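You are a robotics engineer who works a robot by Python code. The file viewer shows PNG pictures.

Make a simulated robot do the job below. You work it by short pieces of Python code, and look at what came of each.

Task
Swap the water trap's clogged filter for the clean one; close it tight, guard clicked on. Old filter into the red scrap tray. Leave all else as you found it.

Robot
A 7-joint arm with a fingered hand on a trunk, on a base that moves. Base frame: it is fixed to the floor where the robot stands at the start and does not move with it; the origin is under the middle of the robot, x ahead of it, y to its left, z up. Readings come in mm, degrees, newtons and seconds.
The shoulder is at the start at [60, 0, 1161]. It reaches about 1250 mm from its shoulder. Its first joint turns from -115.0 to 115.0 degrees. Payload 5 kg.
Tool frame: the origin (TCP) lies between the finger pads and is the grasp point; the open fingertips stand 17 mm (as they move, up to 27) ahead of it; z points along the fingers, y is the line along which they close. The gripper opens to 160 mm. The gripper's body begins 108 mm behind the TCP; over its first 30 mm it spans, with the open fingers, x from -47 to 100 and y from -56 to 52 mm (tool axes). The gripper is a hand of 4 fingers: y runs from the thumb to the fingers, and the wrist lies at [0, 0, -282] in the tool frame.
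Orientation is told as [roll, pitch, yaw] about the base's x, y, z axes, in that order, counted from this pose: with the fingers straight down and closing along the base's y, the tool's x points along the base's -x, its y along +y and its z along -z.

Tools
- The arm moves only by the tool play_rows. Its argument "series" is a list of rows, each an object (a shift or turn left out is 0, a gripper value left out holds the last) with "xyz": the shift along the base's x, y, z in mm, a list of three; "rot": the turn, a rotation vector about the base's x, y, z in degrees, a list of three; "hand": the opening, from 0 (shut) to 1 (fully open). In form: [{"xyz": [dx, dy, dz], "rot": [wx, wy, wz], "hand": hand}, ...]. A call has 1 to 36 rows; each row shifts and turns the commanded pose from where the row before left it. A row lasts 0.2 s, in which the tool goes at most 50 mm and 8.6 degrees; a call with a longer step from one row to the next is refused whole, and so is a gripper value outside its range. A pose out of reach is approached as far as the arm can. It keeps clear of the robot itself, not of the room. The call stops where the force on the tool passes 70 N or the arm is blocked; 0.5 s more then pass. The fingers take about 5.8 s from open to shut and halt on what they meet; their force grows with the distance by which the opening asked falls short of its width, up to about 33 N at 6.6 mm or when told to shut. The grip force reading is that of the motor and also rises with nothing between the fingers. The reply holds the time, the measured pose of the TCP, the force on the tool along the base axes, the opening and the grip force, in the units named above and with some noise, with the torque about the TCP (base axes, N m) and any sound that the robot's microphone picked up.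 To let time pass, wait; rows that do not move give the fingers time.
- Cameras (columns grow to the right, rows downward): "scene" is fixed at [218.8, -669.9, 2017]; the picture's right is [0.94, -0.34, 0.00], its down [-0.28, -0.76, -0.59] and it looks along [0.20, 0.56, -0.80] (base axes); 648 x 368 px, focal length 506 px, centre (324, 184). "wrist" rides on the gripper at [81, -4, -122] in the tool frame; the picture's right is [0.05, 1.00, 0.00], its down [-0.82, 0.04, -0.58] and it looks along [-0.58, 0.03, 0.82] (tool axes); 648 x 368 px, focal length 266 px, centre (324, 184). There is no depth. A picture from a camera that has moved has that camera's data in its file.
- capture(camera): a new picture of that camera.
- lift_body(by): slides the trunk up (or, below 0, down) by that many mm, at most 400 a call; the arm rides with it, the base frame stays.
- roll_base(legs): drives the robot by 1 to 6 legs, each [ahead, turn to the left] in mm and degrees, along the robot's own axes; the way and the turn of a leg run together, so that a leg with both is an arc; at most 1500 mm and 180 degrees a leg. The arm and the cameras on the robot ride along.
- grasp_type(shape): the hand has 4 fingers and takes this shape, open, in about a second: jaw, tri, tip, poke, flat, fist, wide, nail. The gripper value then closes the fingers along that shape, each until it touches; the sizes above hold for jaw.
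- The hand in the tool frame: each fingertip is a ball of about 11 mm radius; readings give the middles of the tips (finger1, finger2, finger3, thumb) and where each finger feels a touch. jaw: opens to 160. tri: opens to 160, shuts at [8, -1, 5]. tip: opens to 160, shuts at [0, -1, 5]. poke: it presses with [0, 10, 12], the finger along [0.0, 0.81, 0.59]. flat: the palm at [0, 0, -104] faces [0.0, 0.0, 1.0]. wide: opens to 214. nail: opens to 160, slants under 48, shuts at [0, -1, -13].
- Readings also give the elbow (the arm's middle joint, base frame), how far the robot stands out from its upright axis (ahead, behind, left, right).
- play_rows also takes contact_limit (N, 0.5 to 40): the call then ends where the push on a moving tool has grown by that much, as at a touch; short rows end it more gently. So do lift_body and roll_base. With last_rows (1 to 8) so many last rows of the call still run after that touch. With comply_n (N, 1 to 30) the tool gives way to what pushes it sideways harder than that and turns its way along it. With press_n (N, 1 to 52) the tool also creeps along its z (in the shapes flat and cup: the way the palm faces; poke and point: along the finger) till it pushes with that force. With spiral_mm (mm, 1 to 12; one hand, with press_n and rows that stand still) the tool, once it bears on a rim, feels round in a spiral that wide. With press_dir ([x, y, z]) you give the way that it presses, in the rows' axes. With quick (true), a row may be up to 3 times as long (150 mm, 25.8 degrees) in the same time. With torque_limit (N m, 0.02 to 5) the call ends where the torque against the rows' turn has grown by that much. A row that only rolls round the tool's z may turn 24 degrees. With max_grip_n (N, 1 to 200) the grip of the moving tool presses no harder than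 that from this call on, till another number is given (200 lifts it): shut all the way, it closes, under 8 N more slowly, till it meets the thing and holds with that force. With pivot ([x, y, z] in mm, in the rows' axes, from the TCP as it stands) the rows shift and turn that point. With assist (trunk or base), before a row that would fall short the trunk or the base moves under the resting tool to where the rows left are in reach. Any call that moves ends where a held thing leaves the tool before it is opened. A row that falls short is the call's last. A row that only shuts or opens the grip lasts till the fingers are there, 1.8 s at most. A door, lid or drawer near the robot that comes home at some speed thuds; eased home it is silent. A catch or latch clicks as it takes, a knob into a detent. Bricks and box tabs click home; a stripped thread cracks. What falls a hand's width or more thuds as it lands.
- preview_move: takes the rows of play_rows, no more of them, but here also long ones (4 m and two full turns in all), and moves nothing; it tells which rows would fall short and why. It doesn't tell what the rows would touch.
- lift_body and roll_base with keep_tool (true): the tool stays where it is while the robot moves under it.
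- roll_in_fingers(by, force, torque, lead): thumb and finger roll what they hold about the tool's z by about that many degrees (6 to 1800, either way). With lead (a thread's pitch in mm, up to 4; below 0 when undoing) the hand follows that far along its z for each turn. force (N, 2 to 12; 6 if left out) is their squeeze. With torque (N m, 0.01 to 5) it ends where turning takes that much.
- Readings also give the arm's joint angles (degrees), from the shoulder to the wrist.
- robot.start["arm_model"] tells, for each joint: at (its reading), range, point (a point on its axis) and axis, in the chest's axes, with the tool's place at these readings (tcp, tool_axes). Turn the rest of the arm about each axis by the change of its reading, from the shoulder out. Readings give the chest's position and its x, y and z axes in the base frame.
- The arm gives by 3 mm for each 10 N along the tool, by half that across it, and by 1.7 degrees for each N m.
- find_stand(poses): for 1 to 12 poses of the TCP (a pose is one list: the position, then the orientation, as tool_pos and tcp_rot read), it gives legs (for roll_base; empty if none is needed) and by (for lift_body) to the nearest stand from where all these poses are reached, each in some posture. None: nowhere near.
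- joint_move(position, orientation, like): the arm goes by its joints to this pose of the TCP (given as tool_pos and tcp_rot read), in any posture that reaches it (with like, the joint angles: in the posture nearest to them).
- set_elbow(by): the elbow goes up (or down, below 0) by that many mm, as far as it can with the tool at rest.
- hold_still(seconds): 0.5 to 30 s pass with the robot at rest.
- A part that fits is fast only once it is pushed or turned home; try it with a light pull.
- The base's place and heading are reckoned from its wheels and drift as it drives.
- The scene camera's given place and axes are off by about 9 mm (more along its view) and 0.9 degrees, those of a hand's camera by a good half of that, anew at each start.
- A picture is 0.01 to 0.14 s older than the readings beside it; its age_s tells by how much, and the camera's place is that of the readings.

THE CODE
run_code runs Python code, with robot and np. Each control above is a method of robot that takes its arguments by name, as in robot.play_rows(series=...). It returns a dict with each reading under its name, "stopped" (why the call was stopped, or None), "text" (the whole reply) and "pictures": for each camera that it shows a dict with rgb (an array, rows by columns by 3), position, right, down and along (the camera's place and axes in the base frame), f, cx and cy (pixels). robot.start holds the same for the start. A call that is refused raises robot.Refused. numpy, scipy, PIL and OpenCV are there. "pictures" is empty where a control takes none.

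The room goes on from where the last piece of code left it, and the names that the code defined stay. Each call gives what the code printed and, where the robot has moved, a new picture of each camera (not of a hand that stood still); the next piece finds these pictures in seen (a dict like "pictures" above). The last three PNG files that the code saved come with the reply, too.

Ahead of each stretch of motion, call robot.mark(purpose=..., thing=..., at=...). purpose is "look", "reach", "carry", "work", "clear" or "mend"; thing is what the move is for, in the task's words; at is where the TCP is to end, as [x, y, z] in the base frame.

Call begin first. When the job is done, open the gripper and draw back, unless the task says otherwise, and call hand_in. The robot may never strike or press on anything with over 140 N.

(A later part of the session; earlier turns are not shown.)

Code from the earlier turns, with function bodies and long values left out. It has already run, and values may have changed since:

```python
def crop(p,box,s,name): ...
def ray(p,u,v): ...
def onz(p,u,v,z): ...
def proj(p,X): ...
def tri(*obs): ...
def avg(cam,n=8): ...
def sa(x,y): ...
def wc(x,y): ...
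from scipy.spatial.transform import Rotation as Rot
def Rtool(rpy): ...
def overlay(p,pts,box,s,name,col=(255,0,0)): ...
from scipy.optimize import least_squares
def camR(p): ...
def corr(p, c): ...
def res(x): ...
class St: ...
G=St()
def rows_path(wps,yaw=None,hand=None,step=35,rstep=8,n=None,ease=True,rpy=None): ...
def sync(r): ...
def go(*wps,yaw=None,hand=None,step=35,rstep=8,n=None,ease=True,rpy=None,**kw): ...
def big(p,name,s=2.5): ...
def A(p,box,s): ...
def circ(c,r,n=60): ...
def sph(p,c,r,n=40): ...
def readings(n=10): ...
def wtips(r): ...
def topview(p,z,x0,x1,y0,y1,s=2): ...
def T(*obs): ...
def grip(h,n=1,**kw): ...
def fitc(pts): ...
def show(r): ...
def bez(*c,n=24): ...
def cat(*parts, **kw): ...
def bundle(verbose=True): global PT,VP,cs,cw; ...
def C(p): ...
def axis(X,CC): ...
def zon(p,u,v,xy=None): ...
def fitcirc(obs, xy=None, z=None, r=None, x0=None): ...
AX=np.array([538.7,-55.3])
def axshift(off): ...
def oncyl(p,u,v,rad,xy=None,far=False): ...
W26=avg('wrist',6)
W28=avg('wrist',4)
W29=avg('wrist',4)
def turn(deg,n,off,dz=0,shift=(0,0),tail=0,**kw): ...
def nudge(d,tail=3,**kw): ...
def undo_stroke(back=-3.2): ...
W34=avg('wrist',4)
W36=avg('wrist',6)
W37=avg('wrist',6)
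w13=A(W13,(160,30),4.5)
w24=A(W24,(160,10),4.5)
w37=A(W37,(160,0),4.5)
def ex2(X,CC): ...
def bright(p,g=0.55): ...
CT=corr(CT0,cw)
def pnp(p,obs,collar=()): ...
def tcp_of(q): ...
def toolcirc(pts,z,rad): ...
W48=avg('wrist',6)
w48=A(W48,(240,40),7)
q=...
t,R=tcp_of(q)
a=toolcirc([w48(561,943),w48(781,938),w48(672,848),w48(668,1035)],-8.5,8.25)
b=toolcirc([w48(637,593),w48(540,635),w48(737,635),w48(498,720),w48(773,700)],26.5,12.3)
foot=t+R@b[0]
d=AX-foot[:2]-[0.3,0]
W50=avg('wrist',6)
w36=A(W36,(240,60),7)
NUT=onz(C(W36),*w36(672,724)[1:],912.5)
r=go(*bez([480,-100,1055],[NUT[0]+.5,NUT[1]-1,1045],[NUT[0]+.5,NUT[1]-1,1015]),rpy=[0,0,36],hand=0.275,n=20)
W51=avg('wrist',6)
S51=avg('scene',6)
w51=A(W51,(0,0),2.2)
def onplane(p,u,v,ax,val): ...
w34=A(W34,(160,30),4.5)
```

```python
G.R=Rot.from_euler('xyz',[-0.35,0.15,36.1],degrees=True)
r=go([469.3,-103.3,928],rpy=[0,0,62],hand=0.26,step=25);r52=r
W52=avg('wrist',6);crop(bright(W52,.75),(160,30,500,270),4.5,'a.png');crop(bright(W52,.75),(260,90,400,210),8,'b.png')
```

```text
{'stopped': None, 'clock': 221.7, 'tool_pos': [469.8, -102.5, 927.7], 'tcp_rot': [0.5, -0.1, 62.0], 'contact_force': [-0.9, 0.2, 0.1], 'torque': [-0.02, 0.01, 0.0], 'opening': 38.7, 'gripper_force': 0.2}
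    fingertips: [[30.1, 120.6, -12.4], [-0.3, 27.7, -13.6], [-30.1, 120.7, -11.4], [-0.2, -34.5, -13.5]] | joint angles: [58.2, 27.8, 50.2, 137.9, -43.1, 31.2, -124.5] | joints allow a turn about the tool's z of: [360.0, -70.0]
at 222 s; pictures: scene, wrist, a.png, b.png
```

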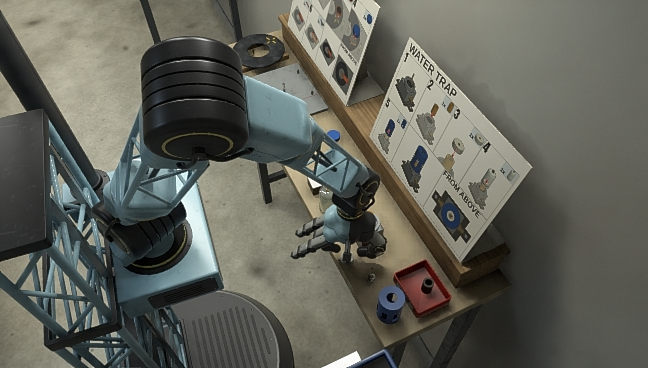

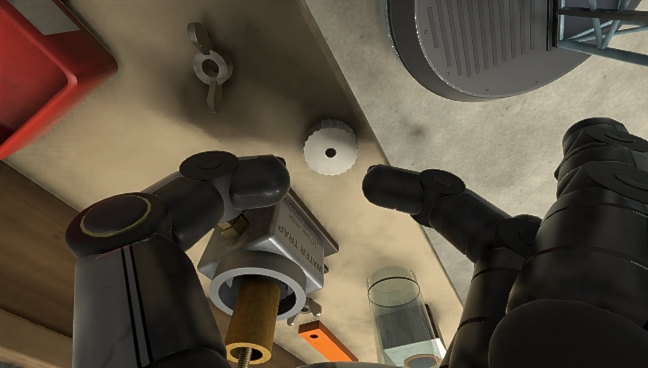

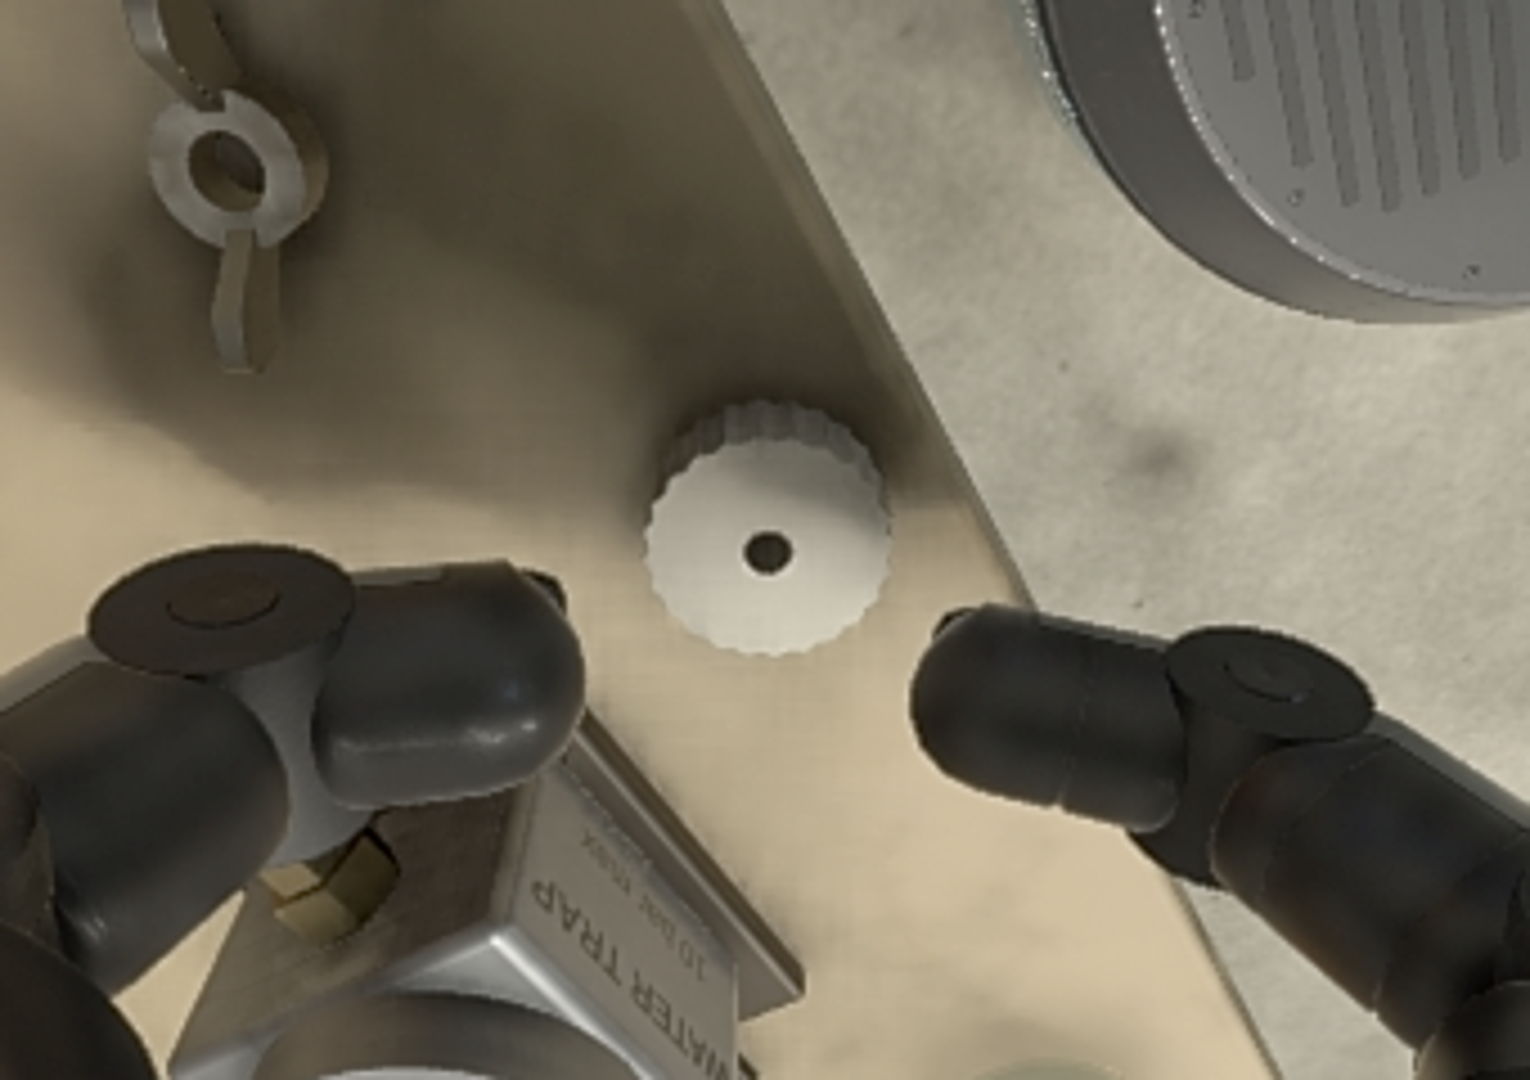

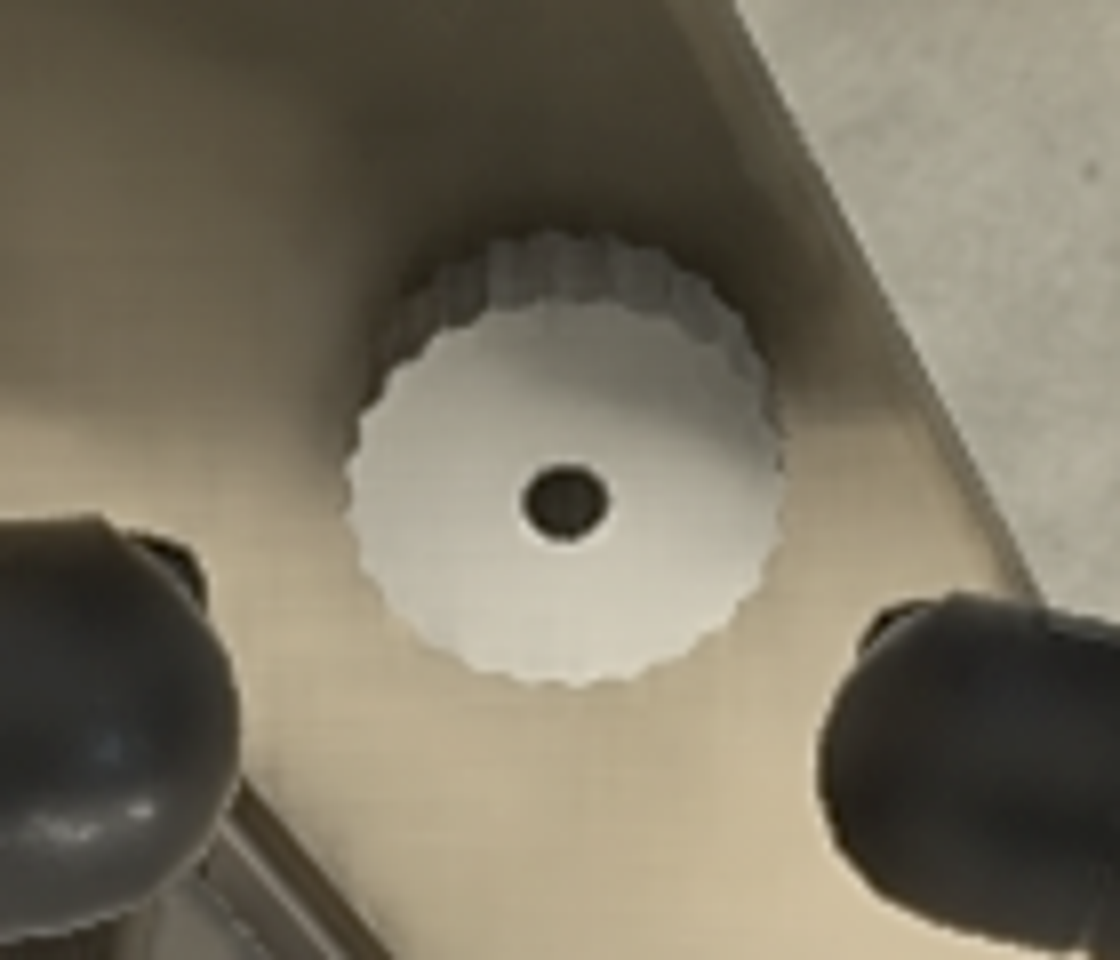

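```python
w52=A(W52,(260,90),8)
nt=onz(CT,*w52(566,503)[1:],15.2);print(nt,onz(C(W52),*w52(566,503)[1:],912.5))
e1=onplane(CT,*w52(241,725)[1:],0,0);e2=onplane(CT,*w52(817,770)[1:],0,0);print(e1,e2,onplane(CT,*w52(207,600)[1:],0,0),onplane(CT,*w52(859,650)[1:],0,0))
mid=(e1[1]+e2[1])/2+0.5
d=Rtool([0,0,62])@np.array([nt[0],nt[1]-mid,0]);print(d)
tgt=G.pos[:2]+d[:2]
G.R=Rot.from_euler('xyz',[0.4,-0.1,62],degrees=True)
r=go([*tgt,920],[*tgt,906],rpy=[0,0,62],step=5,ease=False,contact_limit=3)
W53=avg('wrist',4);r53=r;crop(bright(W53,.75),(160,30,500,270),4.5,'a.png');crop(bright(W53,.75),(260,110,400,230),8,'b.png')
```

```text
[ 1.38  0.26 15.2 ] [ 467.84 -102.81  912.5 ]
[  0.   -20.56 -13.46] [  0.    15.89 -15.1 ] [  0.   -24.55   1.21] [ 0.   20.33 -0.74]
[-2.5  -0.24  0.  ]
{'stopped': None, 'clock': 223.1, 'tool_pos': [468.2, -102.6, 905.4], 'tcp_rot': [0.0, -0.3, 62.2], 'contact_force': [0.3, 0.0, -0.7], 'torque': [-0.01, 0.0, 0.02], 'opening': 39.3, 'gripper_force': 0.0}
    fingertips: [[29.0, 124.7, -13.6], [-1.2, 30.8, -12.7], [-29.5, 124.8, -16.0], [-0.2, -34.5, -13.5]] | joint angles: [54.8, 29.5, 45.9, 138.6, -47.6, 28.2, -121.0] | joints allow a turn about the tool's z of: [360.0, -70.0]
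at 223 s; pictures: scene, wrist, a.png, b.png
```

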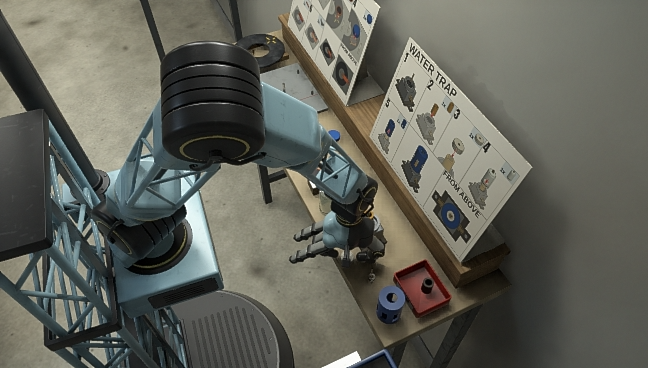

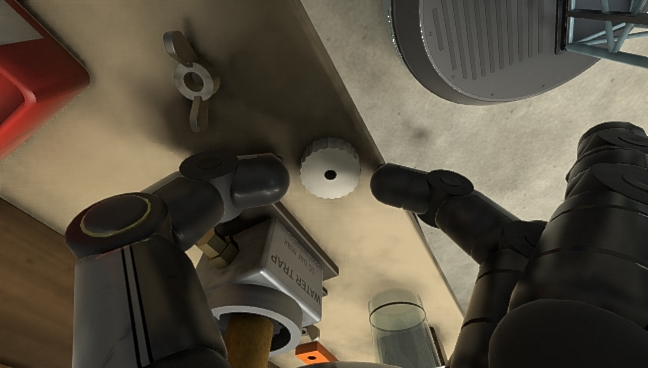

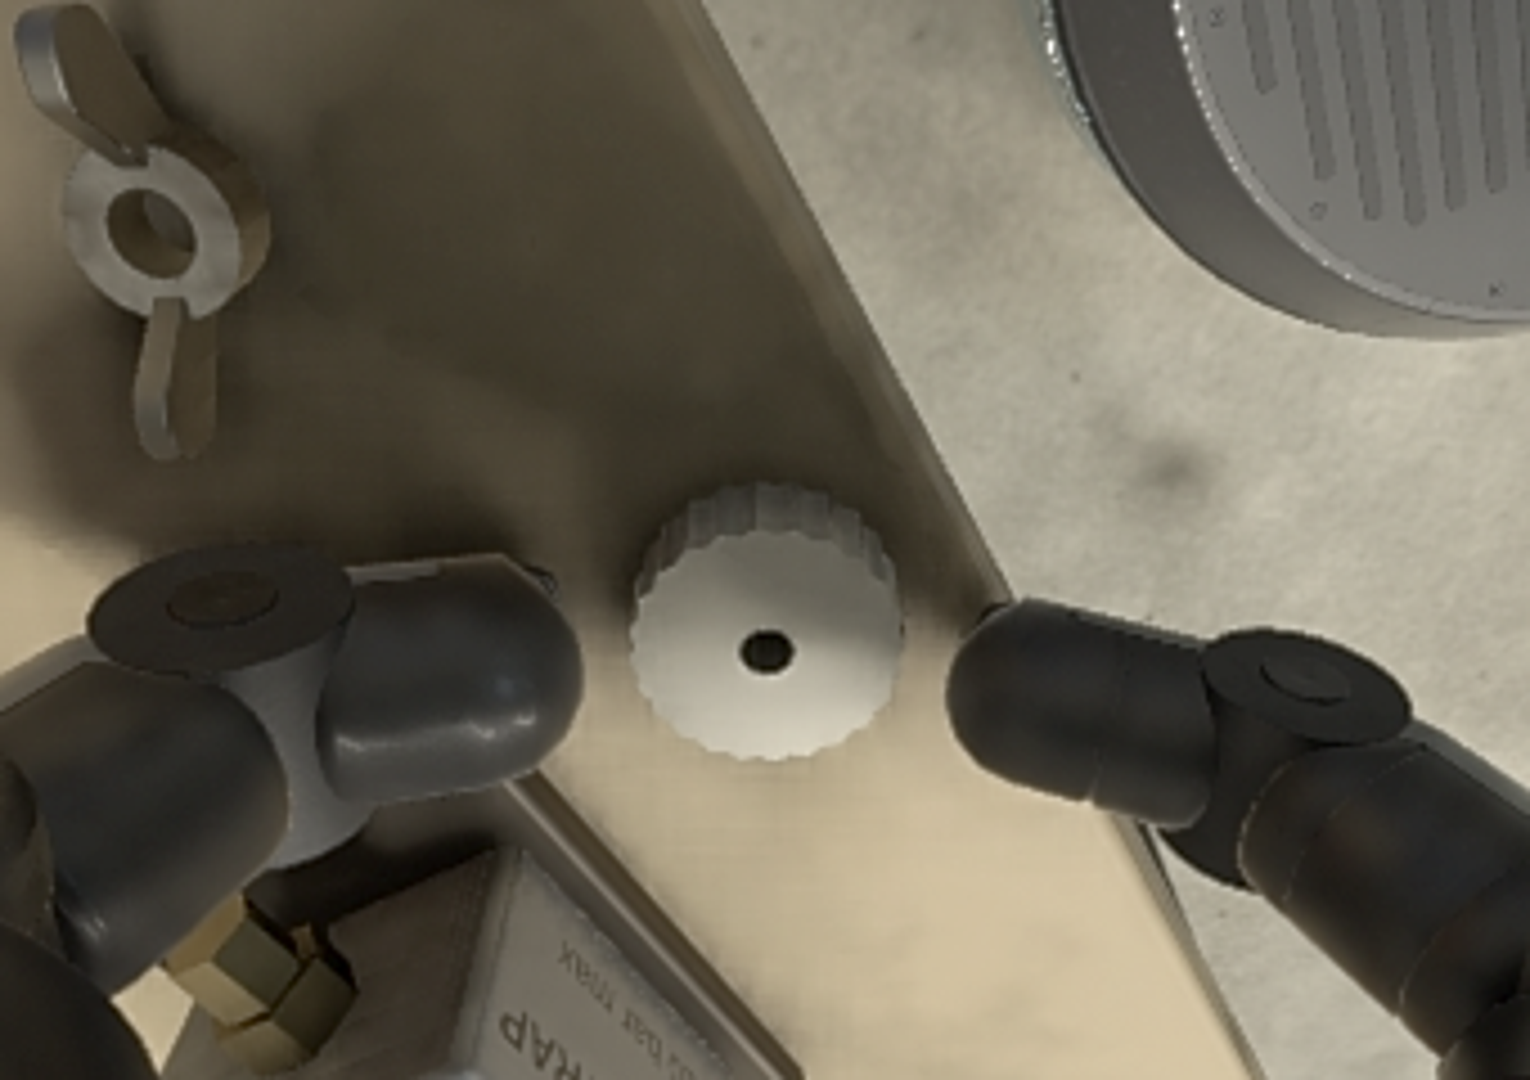

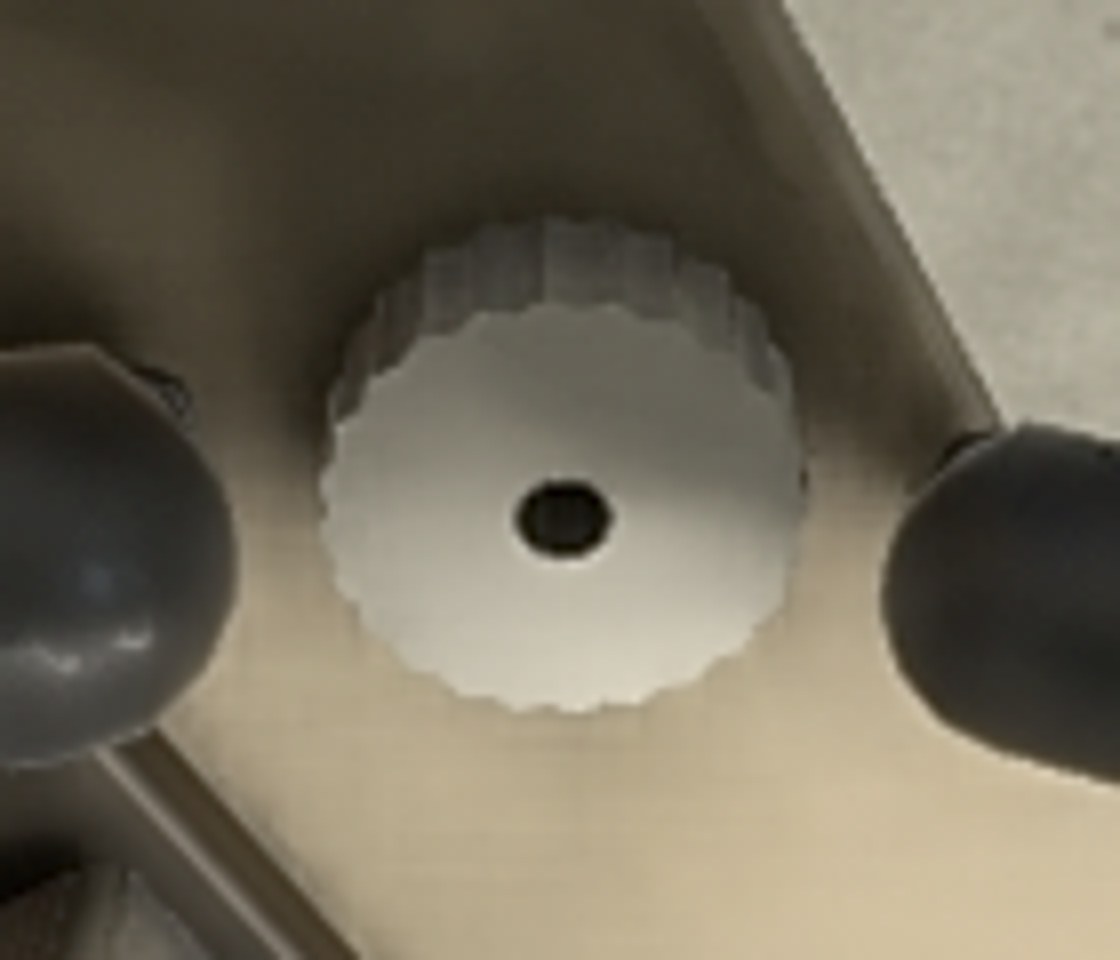

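```python
r=robot.play_rows(series=[{}]*7,press_n=3);show(r)
W54=avg('wrist',4);r54=r
r=robot.play_rows(series=[{'hand':0}]*3,press_n=3,max_grip_n=6);show(r);G.pos[2]=r['tool_pos'][2]
W55=avg('wrist',4);r55=r
crop(bright(W54,.75),(260,110,400,230),8,'a.png');crop(bright(W55,.75),(260,110,400,230),8,'b.png')
```

```text
{'stopped': None, 'clock': 224.7, 'tool_pos': [468.5, -102.8, 899.4], 'tcp_rot': [0.0, -0.3, 62.2], 'contact_force': [-0.6, 0.5, -0.4], 'torque': [0.02, -0.01, 0.02], 'opening': 39.3, 'gripper_force': 0.1}
    mean force: [-0.36, -0.13, -0.05] | fingertips: [[29.0, 124.7, -13.6], [-1.2, 30.8, -12.7], [-29.5, 124.8, -16.0], [-0.2, -34.5, -13.5]] | joint angles: [53.9, 30.0, 44.9, 138.6, -48.7, 27.7, -120.1] | joints allow a turn about the tool's z of: [360.0, -70.0]
{'stopped': None, 'clock': 226.9, 'tool_pos': [467.8, -103.7, 897.6], 'tcp_rot': [0.0, -0.3, 62.2], 'contact_force': [1.0, -1.3, 2.8], 'torque': [0.03, 0.05, -0.01], 'opening': 27.2, 'gripper_force': 5.3}
    mean force: [0.57, -0.69, 2.62] | fingertips: [[29.9, 95.6, 3.9], [0.0, 22.8, -13.3], [-29.9, 99.3, 2.2], [-0.6, -27.4, -14.6]] | touch: [-, [0.7, 14.1, -12.8], -, [-0.7, -16.1, -14.0]] | joint angles: [53.5, 30.1, 44.5, 138.7, -49.1, 27.4, -119.7] | joints allow a turn about the tool's z of: [360.0, -70.0]
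at 227 s; pictures: scene, wrist, a.png, b.png
```

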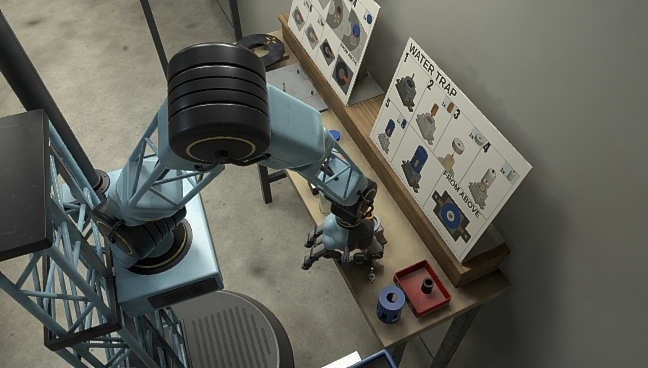

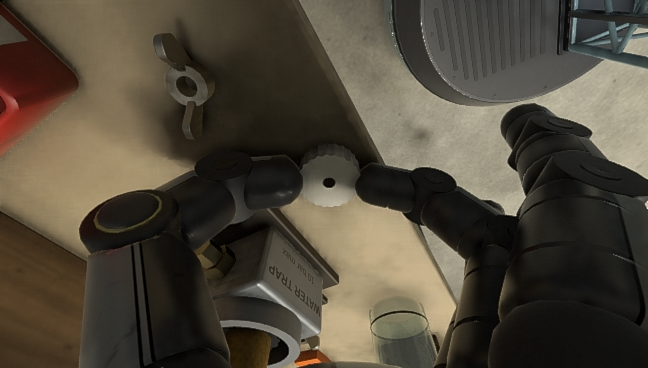

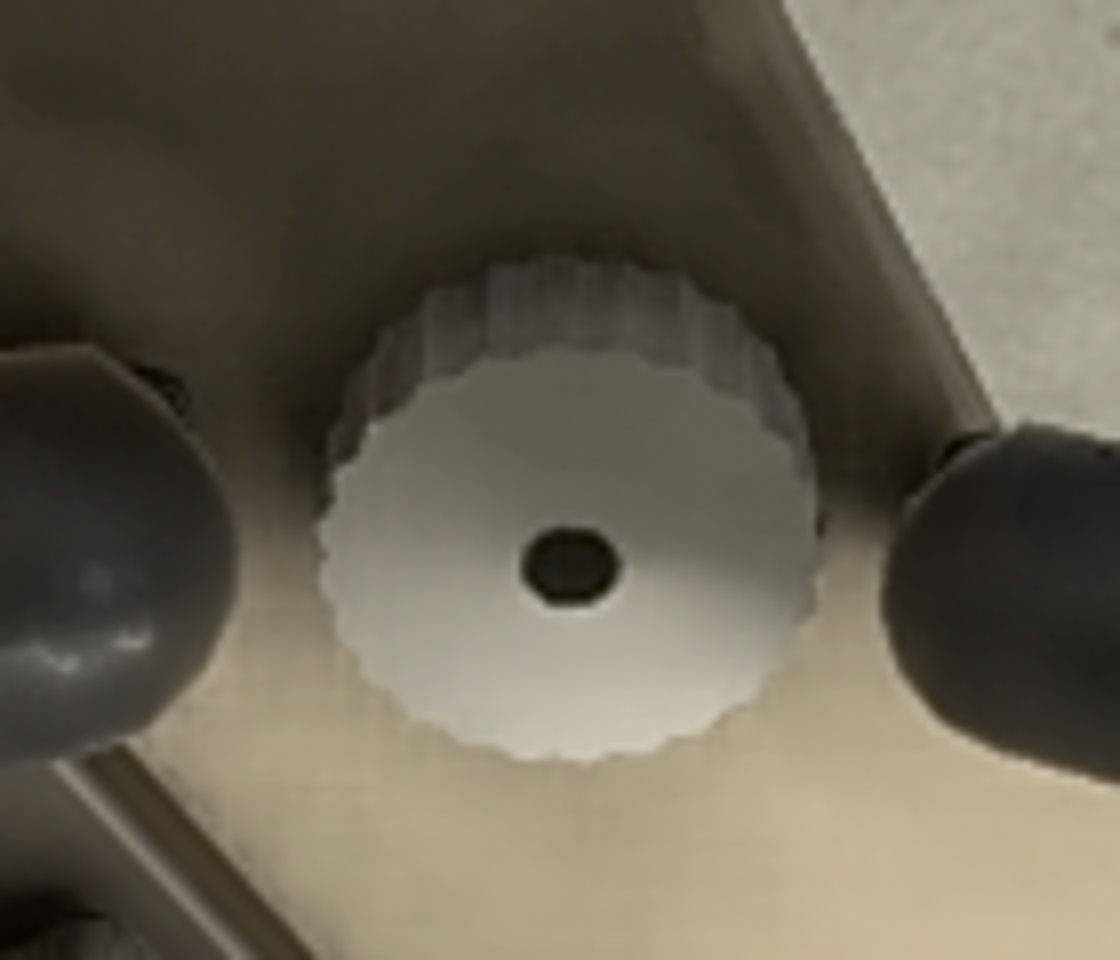

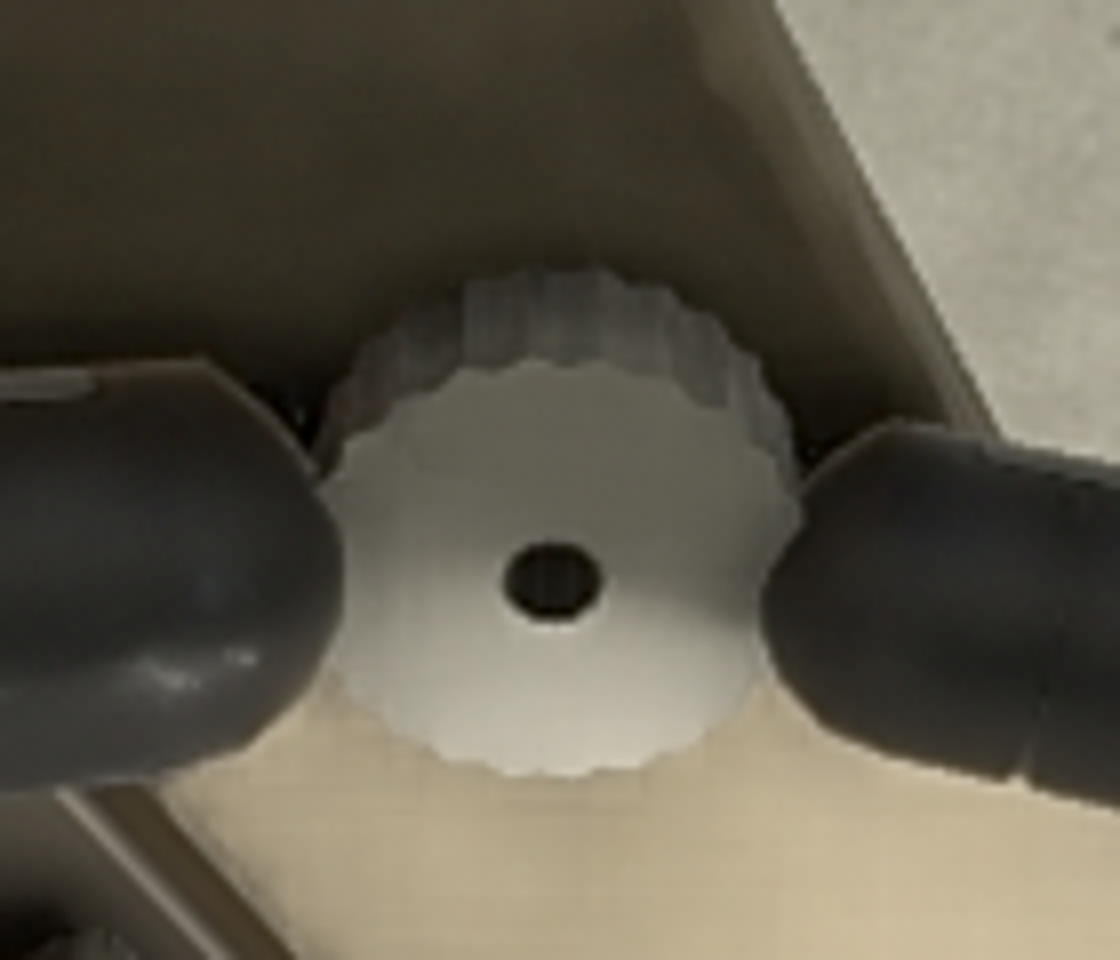

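```python
robot.mark(purpose='carry',thing='filter nut',at=[538,-55,992])
r=go(G.pos+[0,0,16],step=8,ease=False)
W56=avg('wrist',4);crop(bright(W56,.75),(260,110,400,230),8,'a.png')
```

```text
{'stopped': None, 'clock': 227.7, 'tool_pos': [468.7, -103.6, 913.3], 'tcp_rot': [0.0, -0.2, 62.1], 'contact_force': [-0.1, -0.1, 0.3], 'torque': [-0.01, 0.02, -0.04], 'opening': 26.6, 'gripper_force': 5.7}
    fingertips: [[29.8, 95.5, 3.9], [0.3, 22.9, -11.7], [-29.5, 95.3, 5.0], [0.0, -27.1, -14.5]] | touch: [-, [1.1, 14.3, -11.8], -, [-0.8, -16.2, -13.0]] | joint angles: [56.1, 28.5, 47.5, 138.6, -45.9, 29.1, -122.5] | joints allow a turn about the tool's z of: [360.0, -70.0]
at 228 s; pictures: scene, wrist, a.png
```

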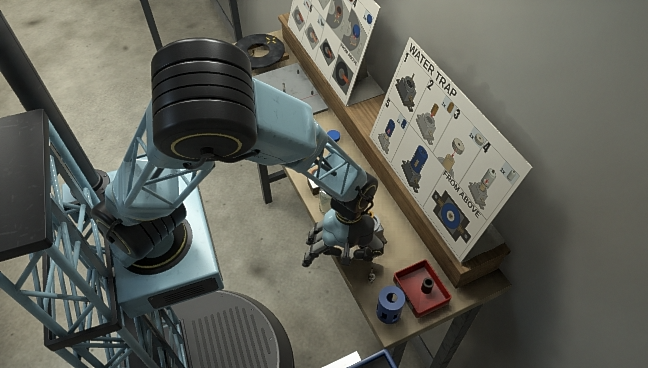

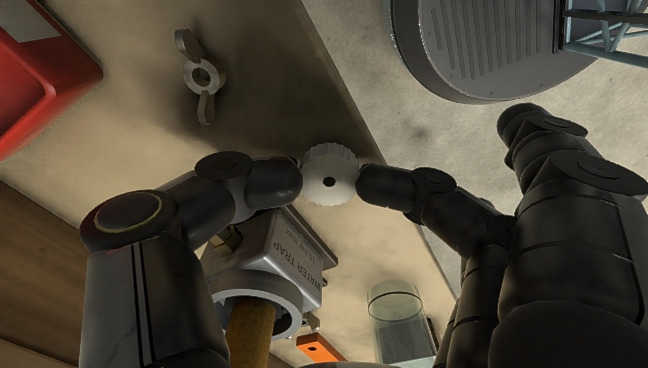

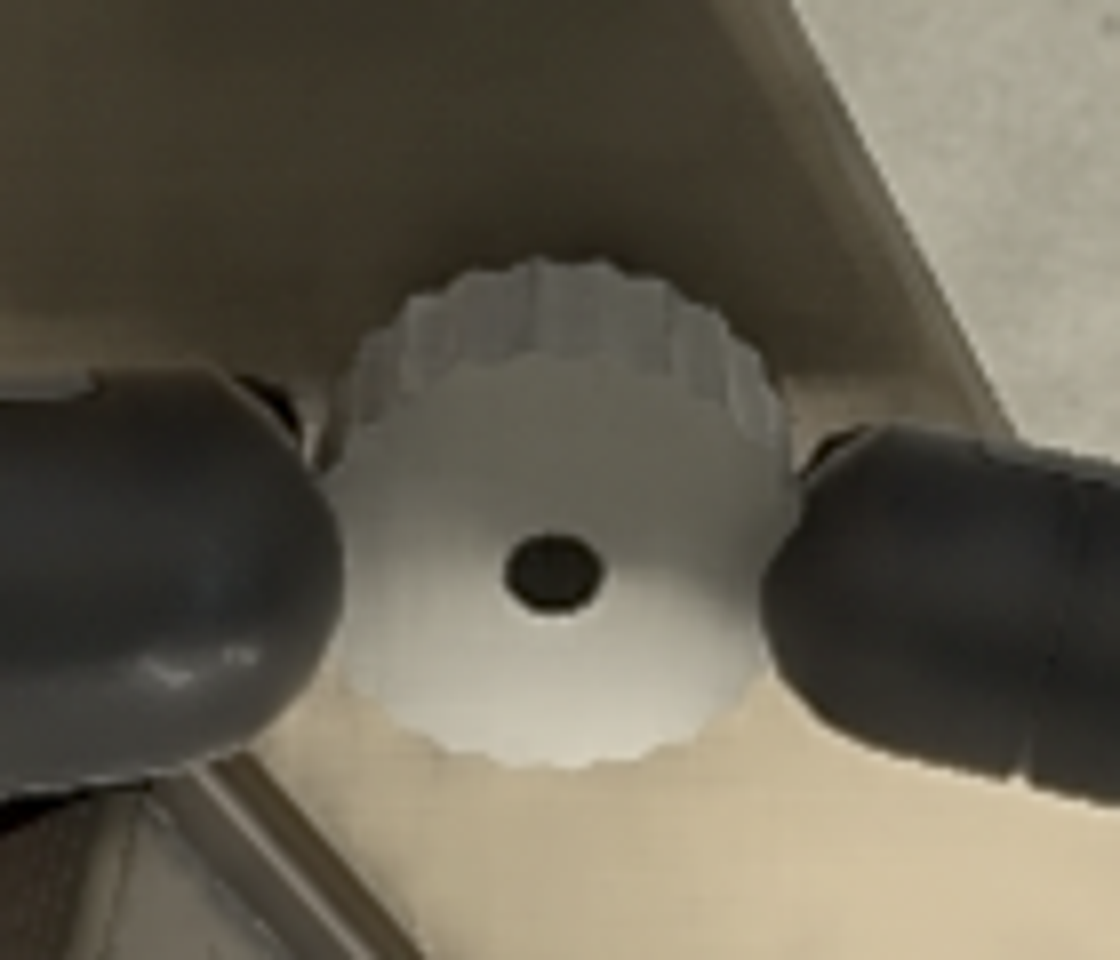

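```python
p=G.pos.copy()
rows=cat(dict(wps=[[p[0],p[1],985]],n=5,ease=False),dict(bez=[[p[0],p[1],1035],[500,-82,1040],[538,-55.3,1040],[538,-55.3,1003]],yaw=108,step=22))
print(robot.preview_move(series=rows)['text'])
r=robot.play_rows(series=rows);show(r)
W57=avg('wrist',6);crop(bright(W57,.75),(220,10,440,220),6,'a.png');crop(bright(W57,.75),(260,110,400,230),8,'b.png')
```

```text
every row is in reach
fingertips at the last pose, as now bent (base frame): [[458.0, -113.0, 999.0], [518.0, -62.0, 1015.0], [440.0, -56.0, 998.0], [565.0, -46.0, 1017.0]]
{'stopped': None, 'clock': 231.0, 'tool_pos': [537.7, -55.2, 1002.9], 'tcp_rot': [-0.2, 0.1, 108.1], 'contact_force': [0.6, 0.9, -0.3], 'torque': [0.03, -0.01, 0.01], 'opening': 26.6, 'gripper_force': 5.8}
    fingertips: [[29.8, 95.5, 3.9], [0.3, 22.9, -11.7], [-29.5, 95.3, 5.0], [0.0, -27.1, -14.5]] | touch: [-, [1.1, 13.4, -11.6], -, [-1.3, -16.0, -13.7]] | joint angles: [64.6, 34.6, 71.3, 128.4, -45.6, 49.1, -161.3] | joints allow a turn about the tool's z of: [360.0, -30.0]
at 231 s; pictures: scene, wrist, a.png, b.png
```

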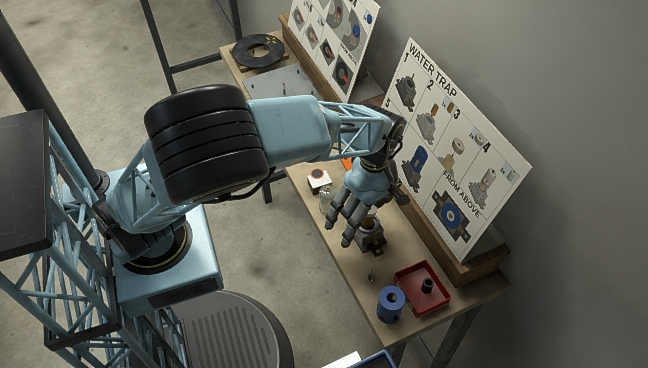

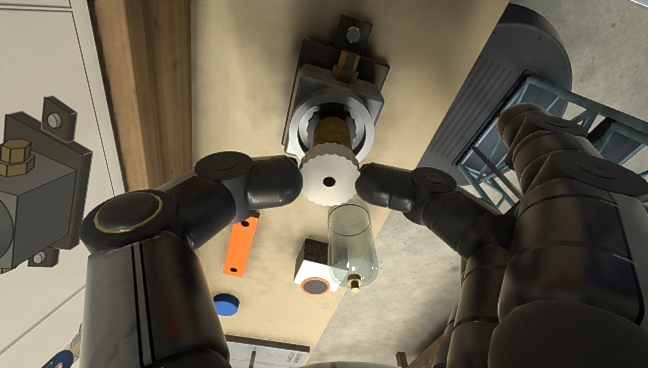

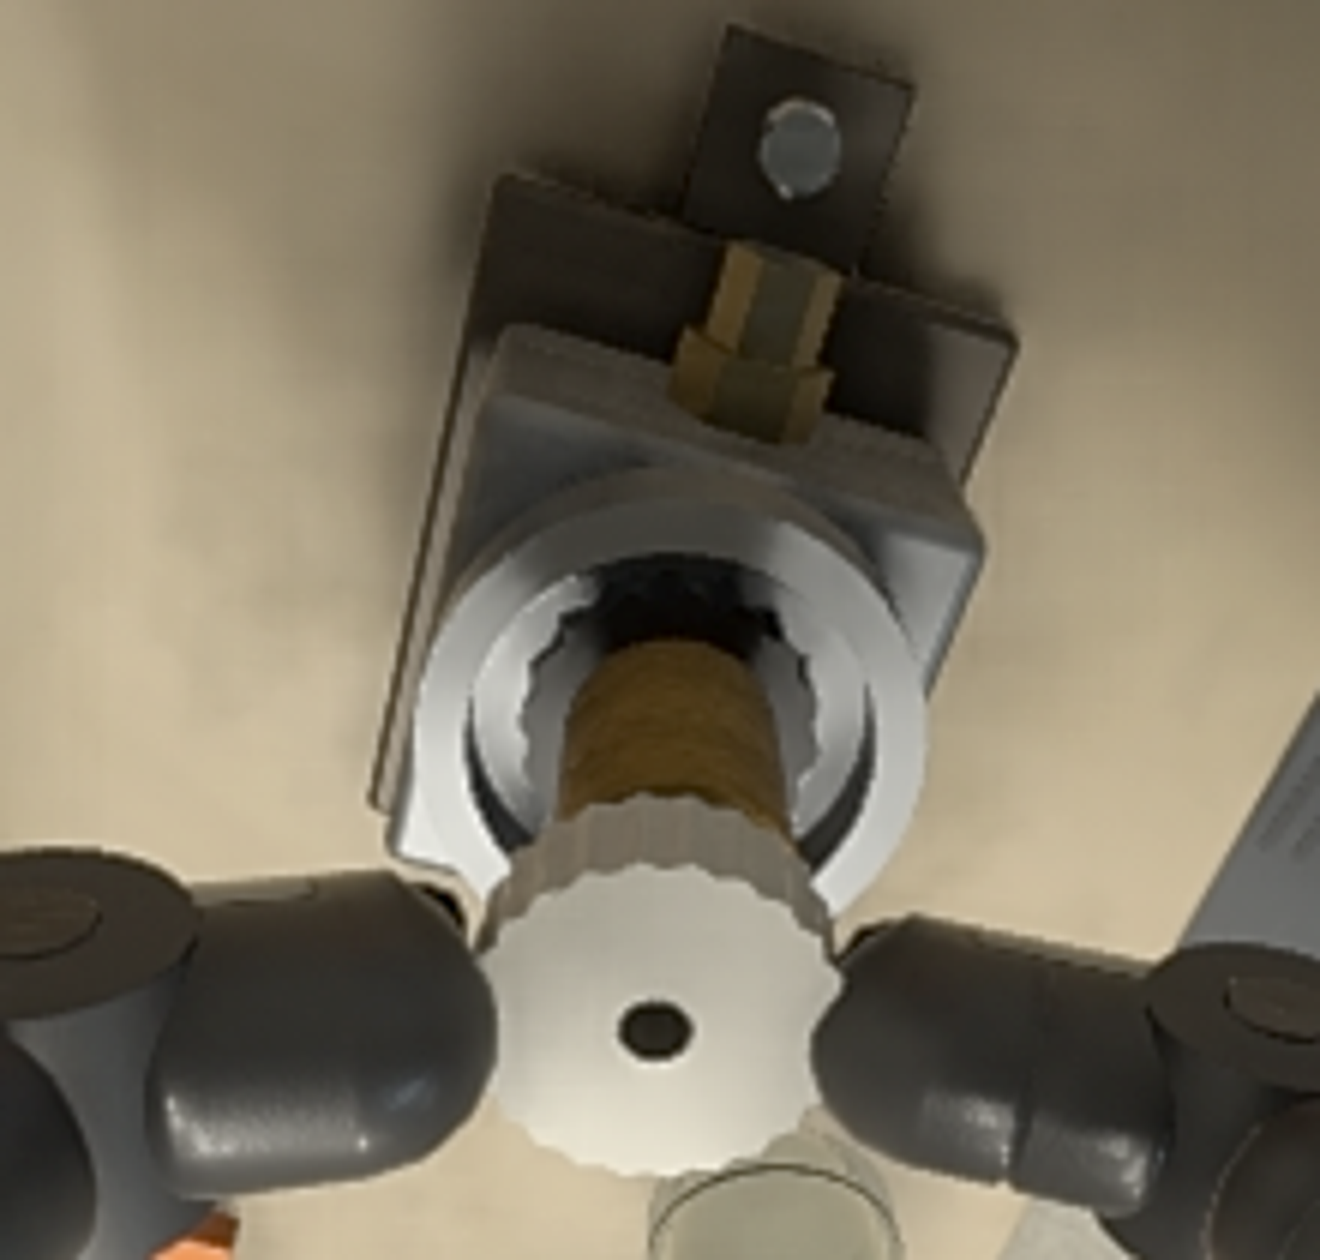

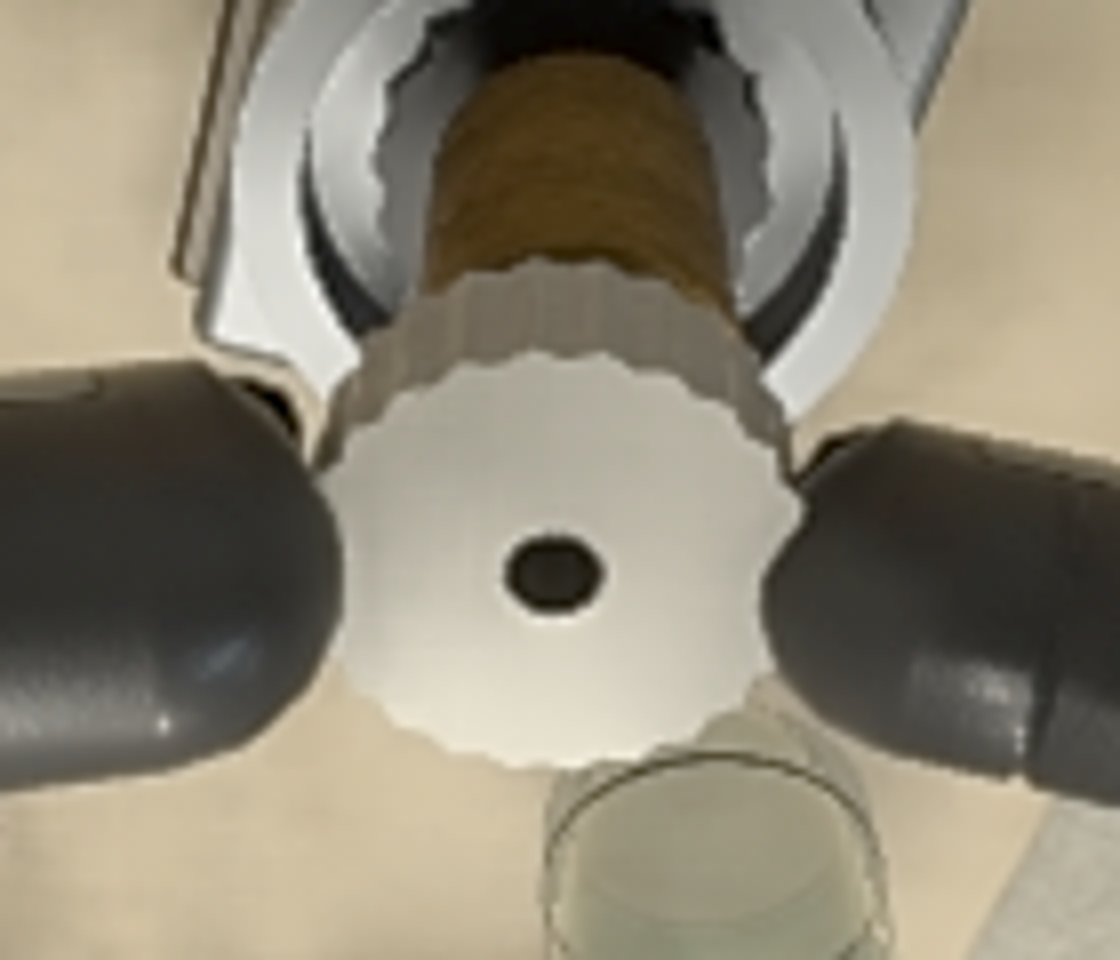

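```python
w57=A(W57,(220,10),6);w57b=A(W57,(260,110),8)
q=pnp(W57,[('pl2',w57(1020,345)),('pl3',w57(495,182)),('pl4',w57(366,805)),('boltn',w57(799,151))],[w57(672,502),w57(413,745),w57(927,735),w57(500,560),w57(848,567)])
t,R=tcp_of(q);print(t,G.pos)
for z in (-13,-14,-15):
    nt=onz(CT,*w57b(554,574)[1:],z);print(nt,t+R@nt,'len',onz(CT,*w57b(545,352)[1:],z)[0]-onz(CT,*w57b(563,771)[1:],z)[0])
w53=A(W53,(260,110),8);w54=A(W54,(260,110),8);w55=A(W55,(260,110),8)
for ww,tz,h,a,b in [(w52,927.7,(566,503),(547,298),(580,689)),(w53,905.4,(564,518),(547,303),(580,715)),(w54,899.4,(570,566),(550,346),(588,766)),(w55,897.6,(553,581),(535,358),(570,779))]:
    z=tz-912.5;print(z,onz(CT,*ww(*h)[1:],z),np.linalg.norm(onz(CT,*ww(*a)[1:],z)-onz(CT,*ww(*b)[1:],z)))
```

```text
pnp 13.0 [-1.22 -0.6  -0.4 ] [-0.03  0.04 -0.09]
[ 540.12  -55.8  1001.78] [ 538.   -55.3 1003. ]
[  0.24  -0.74 -13.  ] [ 540.86  -55.78 1014.78] len 32.320462957002924
[  0.94  -0.79 -14.  ] [ 541.12  -56.43 1015.78] len 32.02860362358727
[  1.65  -0.85 -15.  ] [ 541.39  -57.08 1016.78] len 31.736744290171615
15.200000000000045 [ 1.38  0.26 15.2 ] 32.910735185431015
-7.100000000000023 [ 0.64 -0.07 -7.1 ] 32.560069418095985
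-13.100000000000023 [  1.     0.23 -13.1 ] 32.50836555248291
-14.899999999999977 [  1.04  -0.87 -14.9 ] 32.301436147022315
at 231 s; pictures: none, as the robot has not moved
```

```python
def ring_tool(pts,rad,z0):
    def res(x): return [np.linalg.norm(onz(CT,u,v,x[2])[:2]-x[:2])-rad for p,u,v in pts]+[(x[2]-z0)/1.0*0.15]
    o=least_squares(res,[0,0,z0]);return o.x,o.fun.round(2)
c,f_=ring_tool([w57(672,502),w57(413,745),w57(927,735),w57(500,560),w57(848,567),w57(850,893),w57(470,878)],28.9,1002.5-959.7);print(c,f_)
w28=A(W28,(240,60),7)
c0,f_=ring_tool([w28(635,235),w28(334,510),w28(931,510),w28(430,305),w28(835,305),w28(860,690)],28.9,1003.9-959.7);print('ref',c0,f_,onz(CT,*w28(635,769)[1:],c0[2]-(1004-959.7)))
nt=np.array([0.6,-0.8,-13.5])
d=Rtool([0,0,108])@np.r_[(c-nt)[:2],0];print(d)
```

```text
[-1.17  1.23 43.93] [-0.29  0.28  0.43  0.05 -0.14 -0.27 -0.23  0.17]
ref [-0.8   0.39 41.96] [-0.06 -0.06 -0.09  0.26  0.01  0.23 -0.34] [ 0.65  0.1  -2.34]
[-2.48  1.06  0.  ]
at 231 s; pictures: none, as the robot has not moved
```

```python
r=go(G.pos+[-2.1,0.4,-3.5],n=2,ease=False,contact_limit=2.5)
W58=avg('wrist',6);crop(bright(W58,.75),(220,10,440,220),6,'a.png')
```

```text
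{'stopped': None, 'clock': 231.7, 'tool_pos': [536.3, -55.0, 1000.0], 'tcp_rot': [-0.3, 0.1, 108.0], 'contact_force': [-0.1, 0.1, -0.6], 'torque': [-0.02, -0.02, -0.02], 'opening': 26.6, 'gripper_force': 5.7}
    fingertips: [[29.8, 95.5, 3.9], [0.3, 22.9, -11.7], [-29.5, 95.3, 5.0], [0.0, -27.1, -14.5]] | touch: [-, [0.3, 14.5, -11.9], -, [-0.5, -16.5, -13.5]] | joint angles: [64.5, 34.5, 71.1, 128.8, -45.9, 48.5, -160.9] | joints allow a turn about the tool's z of: [360.0, -30.0]
at 232 s; pictures: scene, wrist, a.png
```

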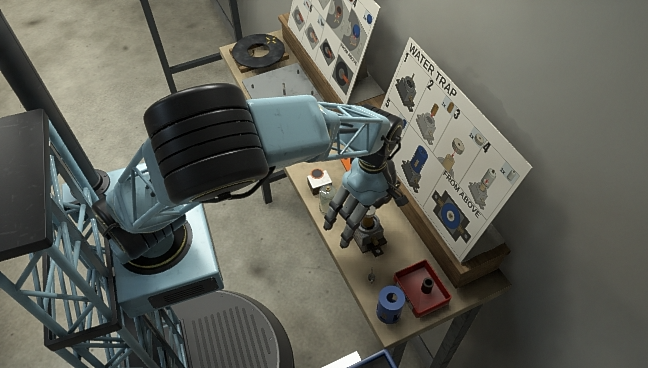

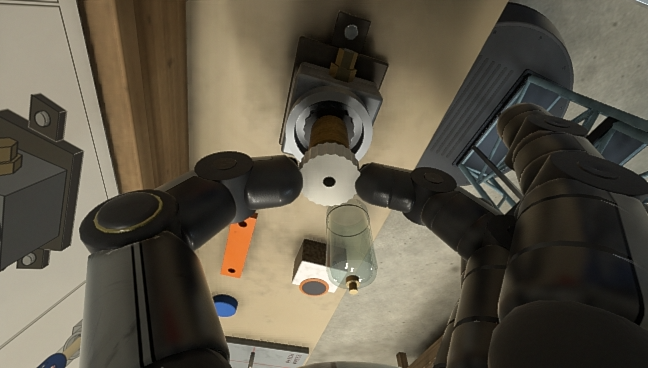

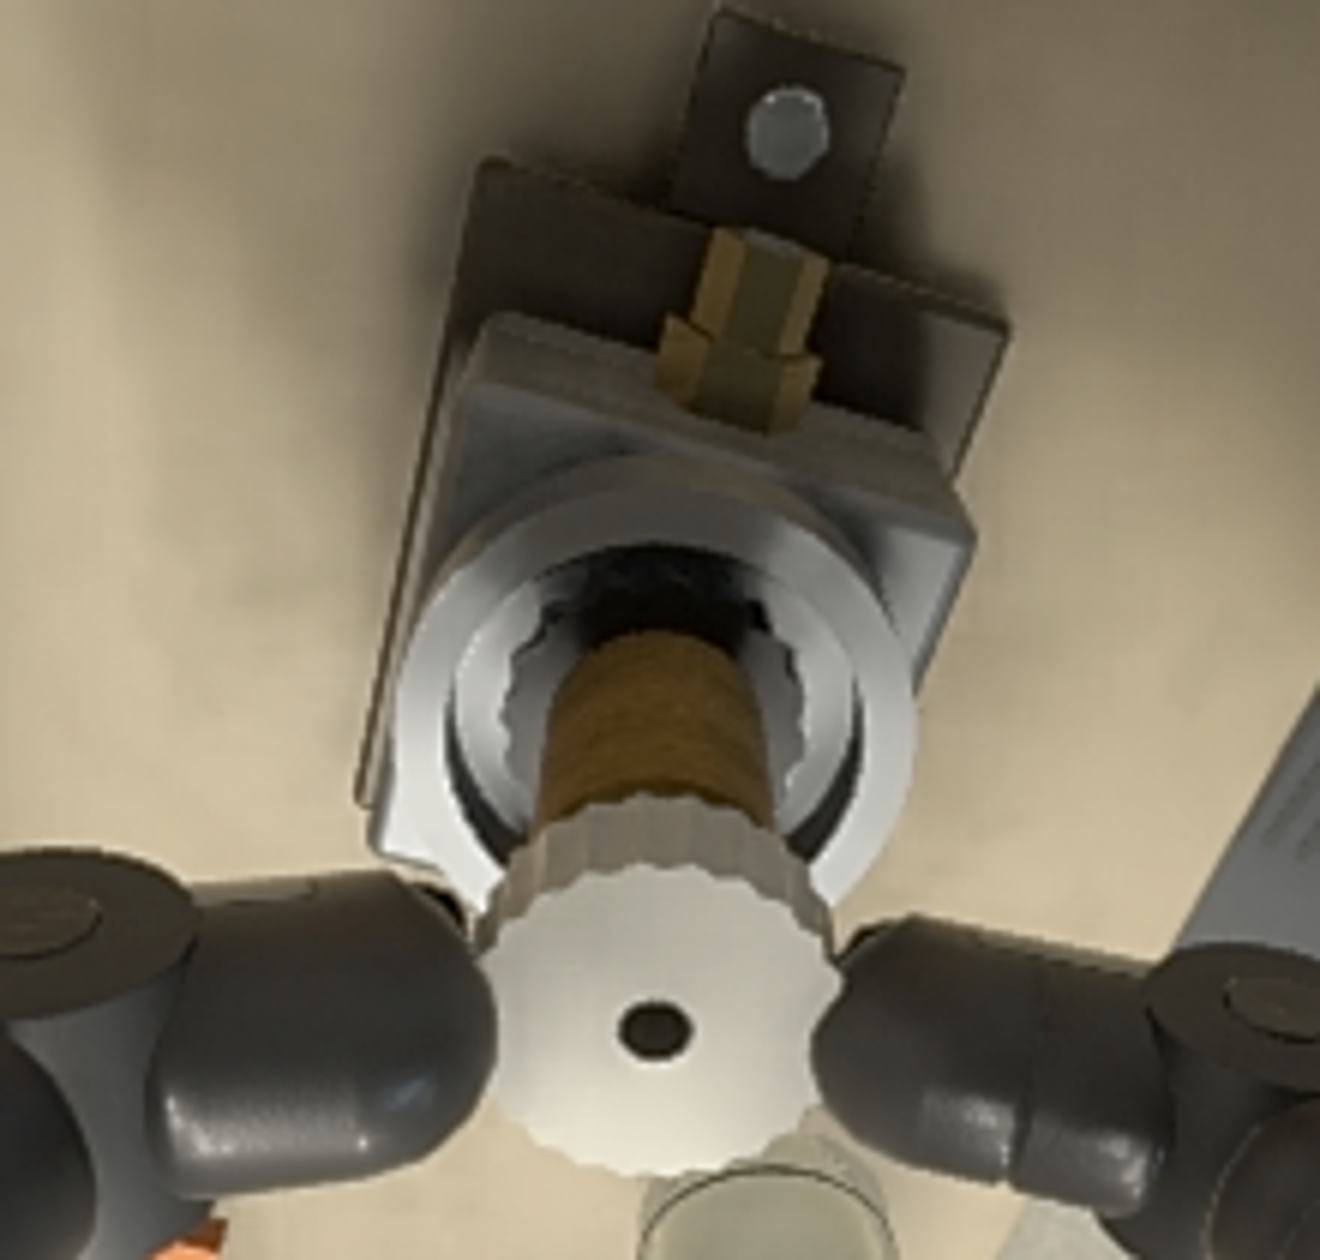

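```python
w58=A(W58,(220,10),6)
col=[w58(657,492),w58(397,740),w58(916,730),w58(484,551),w58(836,558),w58(838,893),w58(455,878)]
c,f_=ring_tool(col,28.9,999.5-959.7);print(c,f_)
q=pnp(W58,[('pl2',w58(1012,332)),('pl3',w58(478,166)),('pl4',w58(352,803)),('boltn',w58(788,135))],col[:5])
t,R=tcp_of(q);print(t,G.pos,t+R@nt)
# same procedure on an old picture with the nut threaded on
w29=A(W29,(240,60),7);w26=A(W26,(0,0),2.5)
q=pnp(W26,[('pl2',w26(851,82)),('pl3',w26(657,203)),('pl1',w26(962,329)),('boltn',w26(726,103))],[A(W26,(240,60),7)(*a) for a in [(628,222),(328,505),(926,505)]])
print(onz(q,*A(W26,(240,60),7)(645,770)[1:],1003.7))
```

```text
[ 0.36 -0.44 41.61] [-0.21  0.1   0.28  0.04 -0.09 -0.24 -0.11  0.27]
pnp 10.8 [ 0.27 -0.68 -0.36] [-0.05  0.03 -0.04]
[537.7  -54.65 999.14] [535.9 -54.9 999.5] [ 538.57  -54.96 1012.65]
pnp 7.5 [-0.44  0.86  0.23] [-0.03 -0.02  0.02]
[ 538.95  -55.6  1003.7 ]
at 232 s; pictures: none, as the robot has not moved
```

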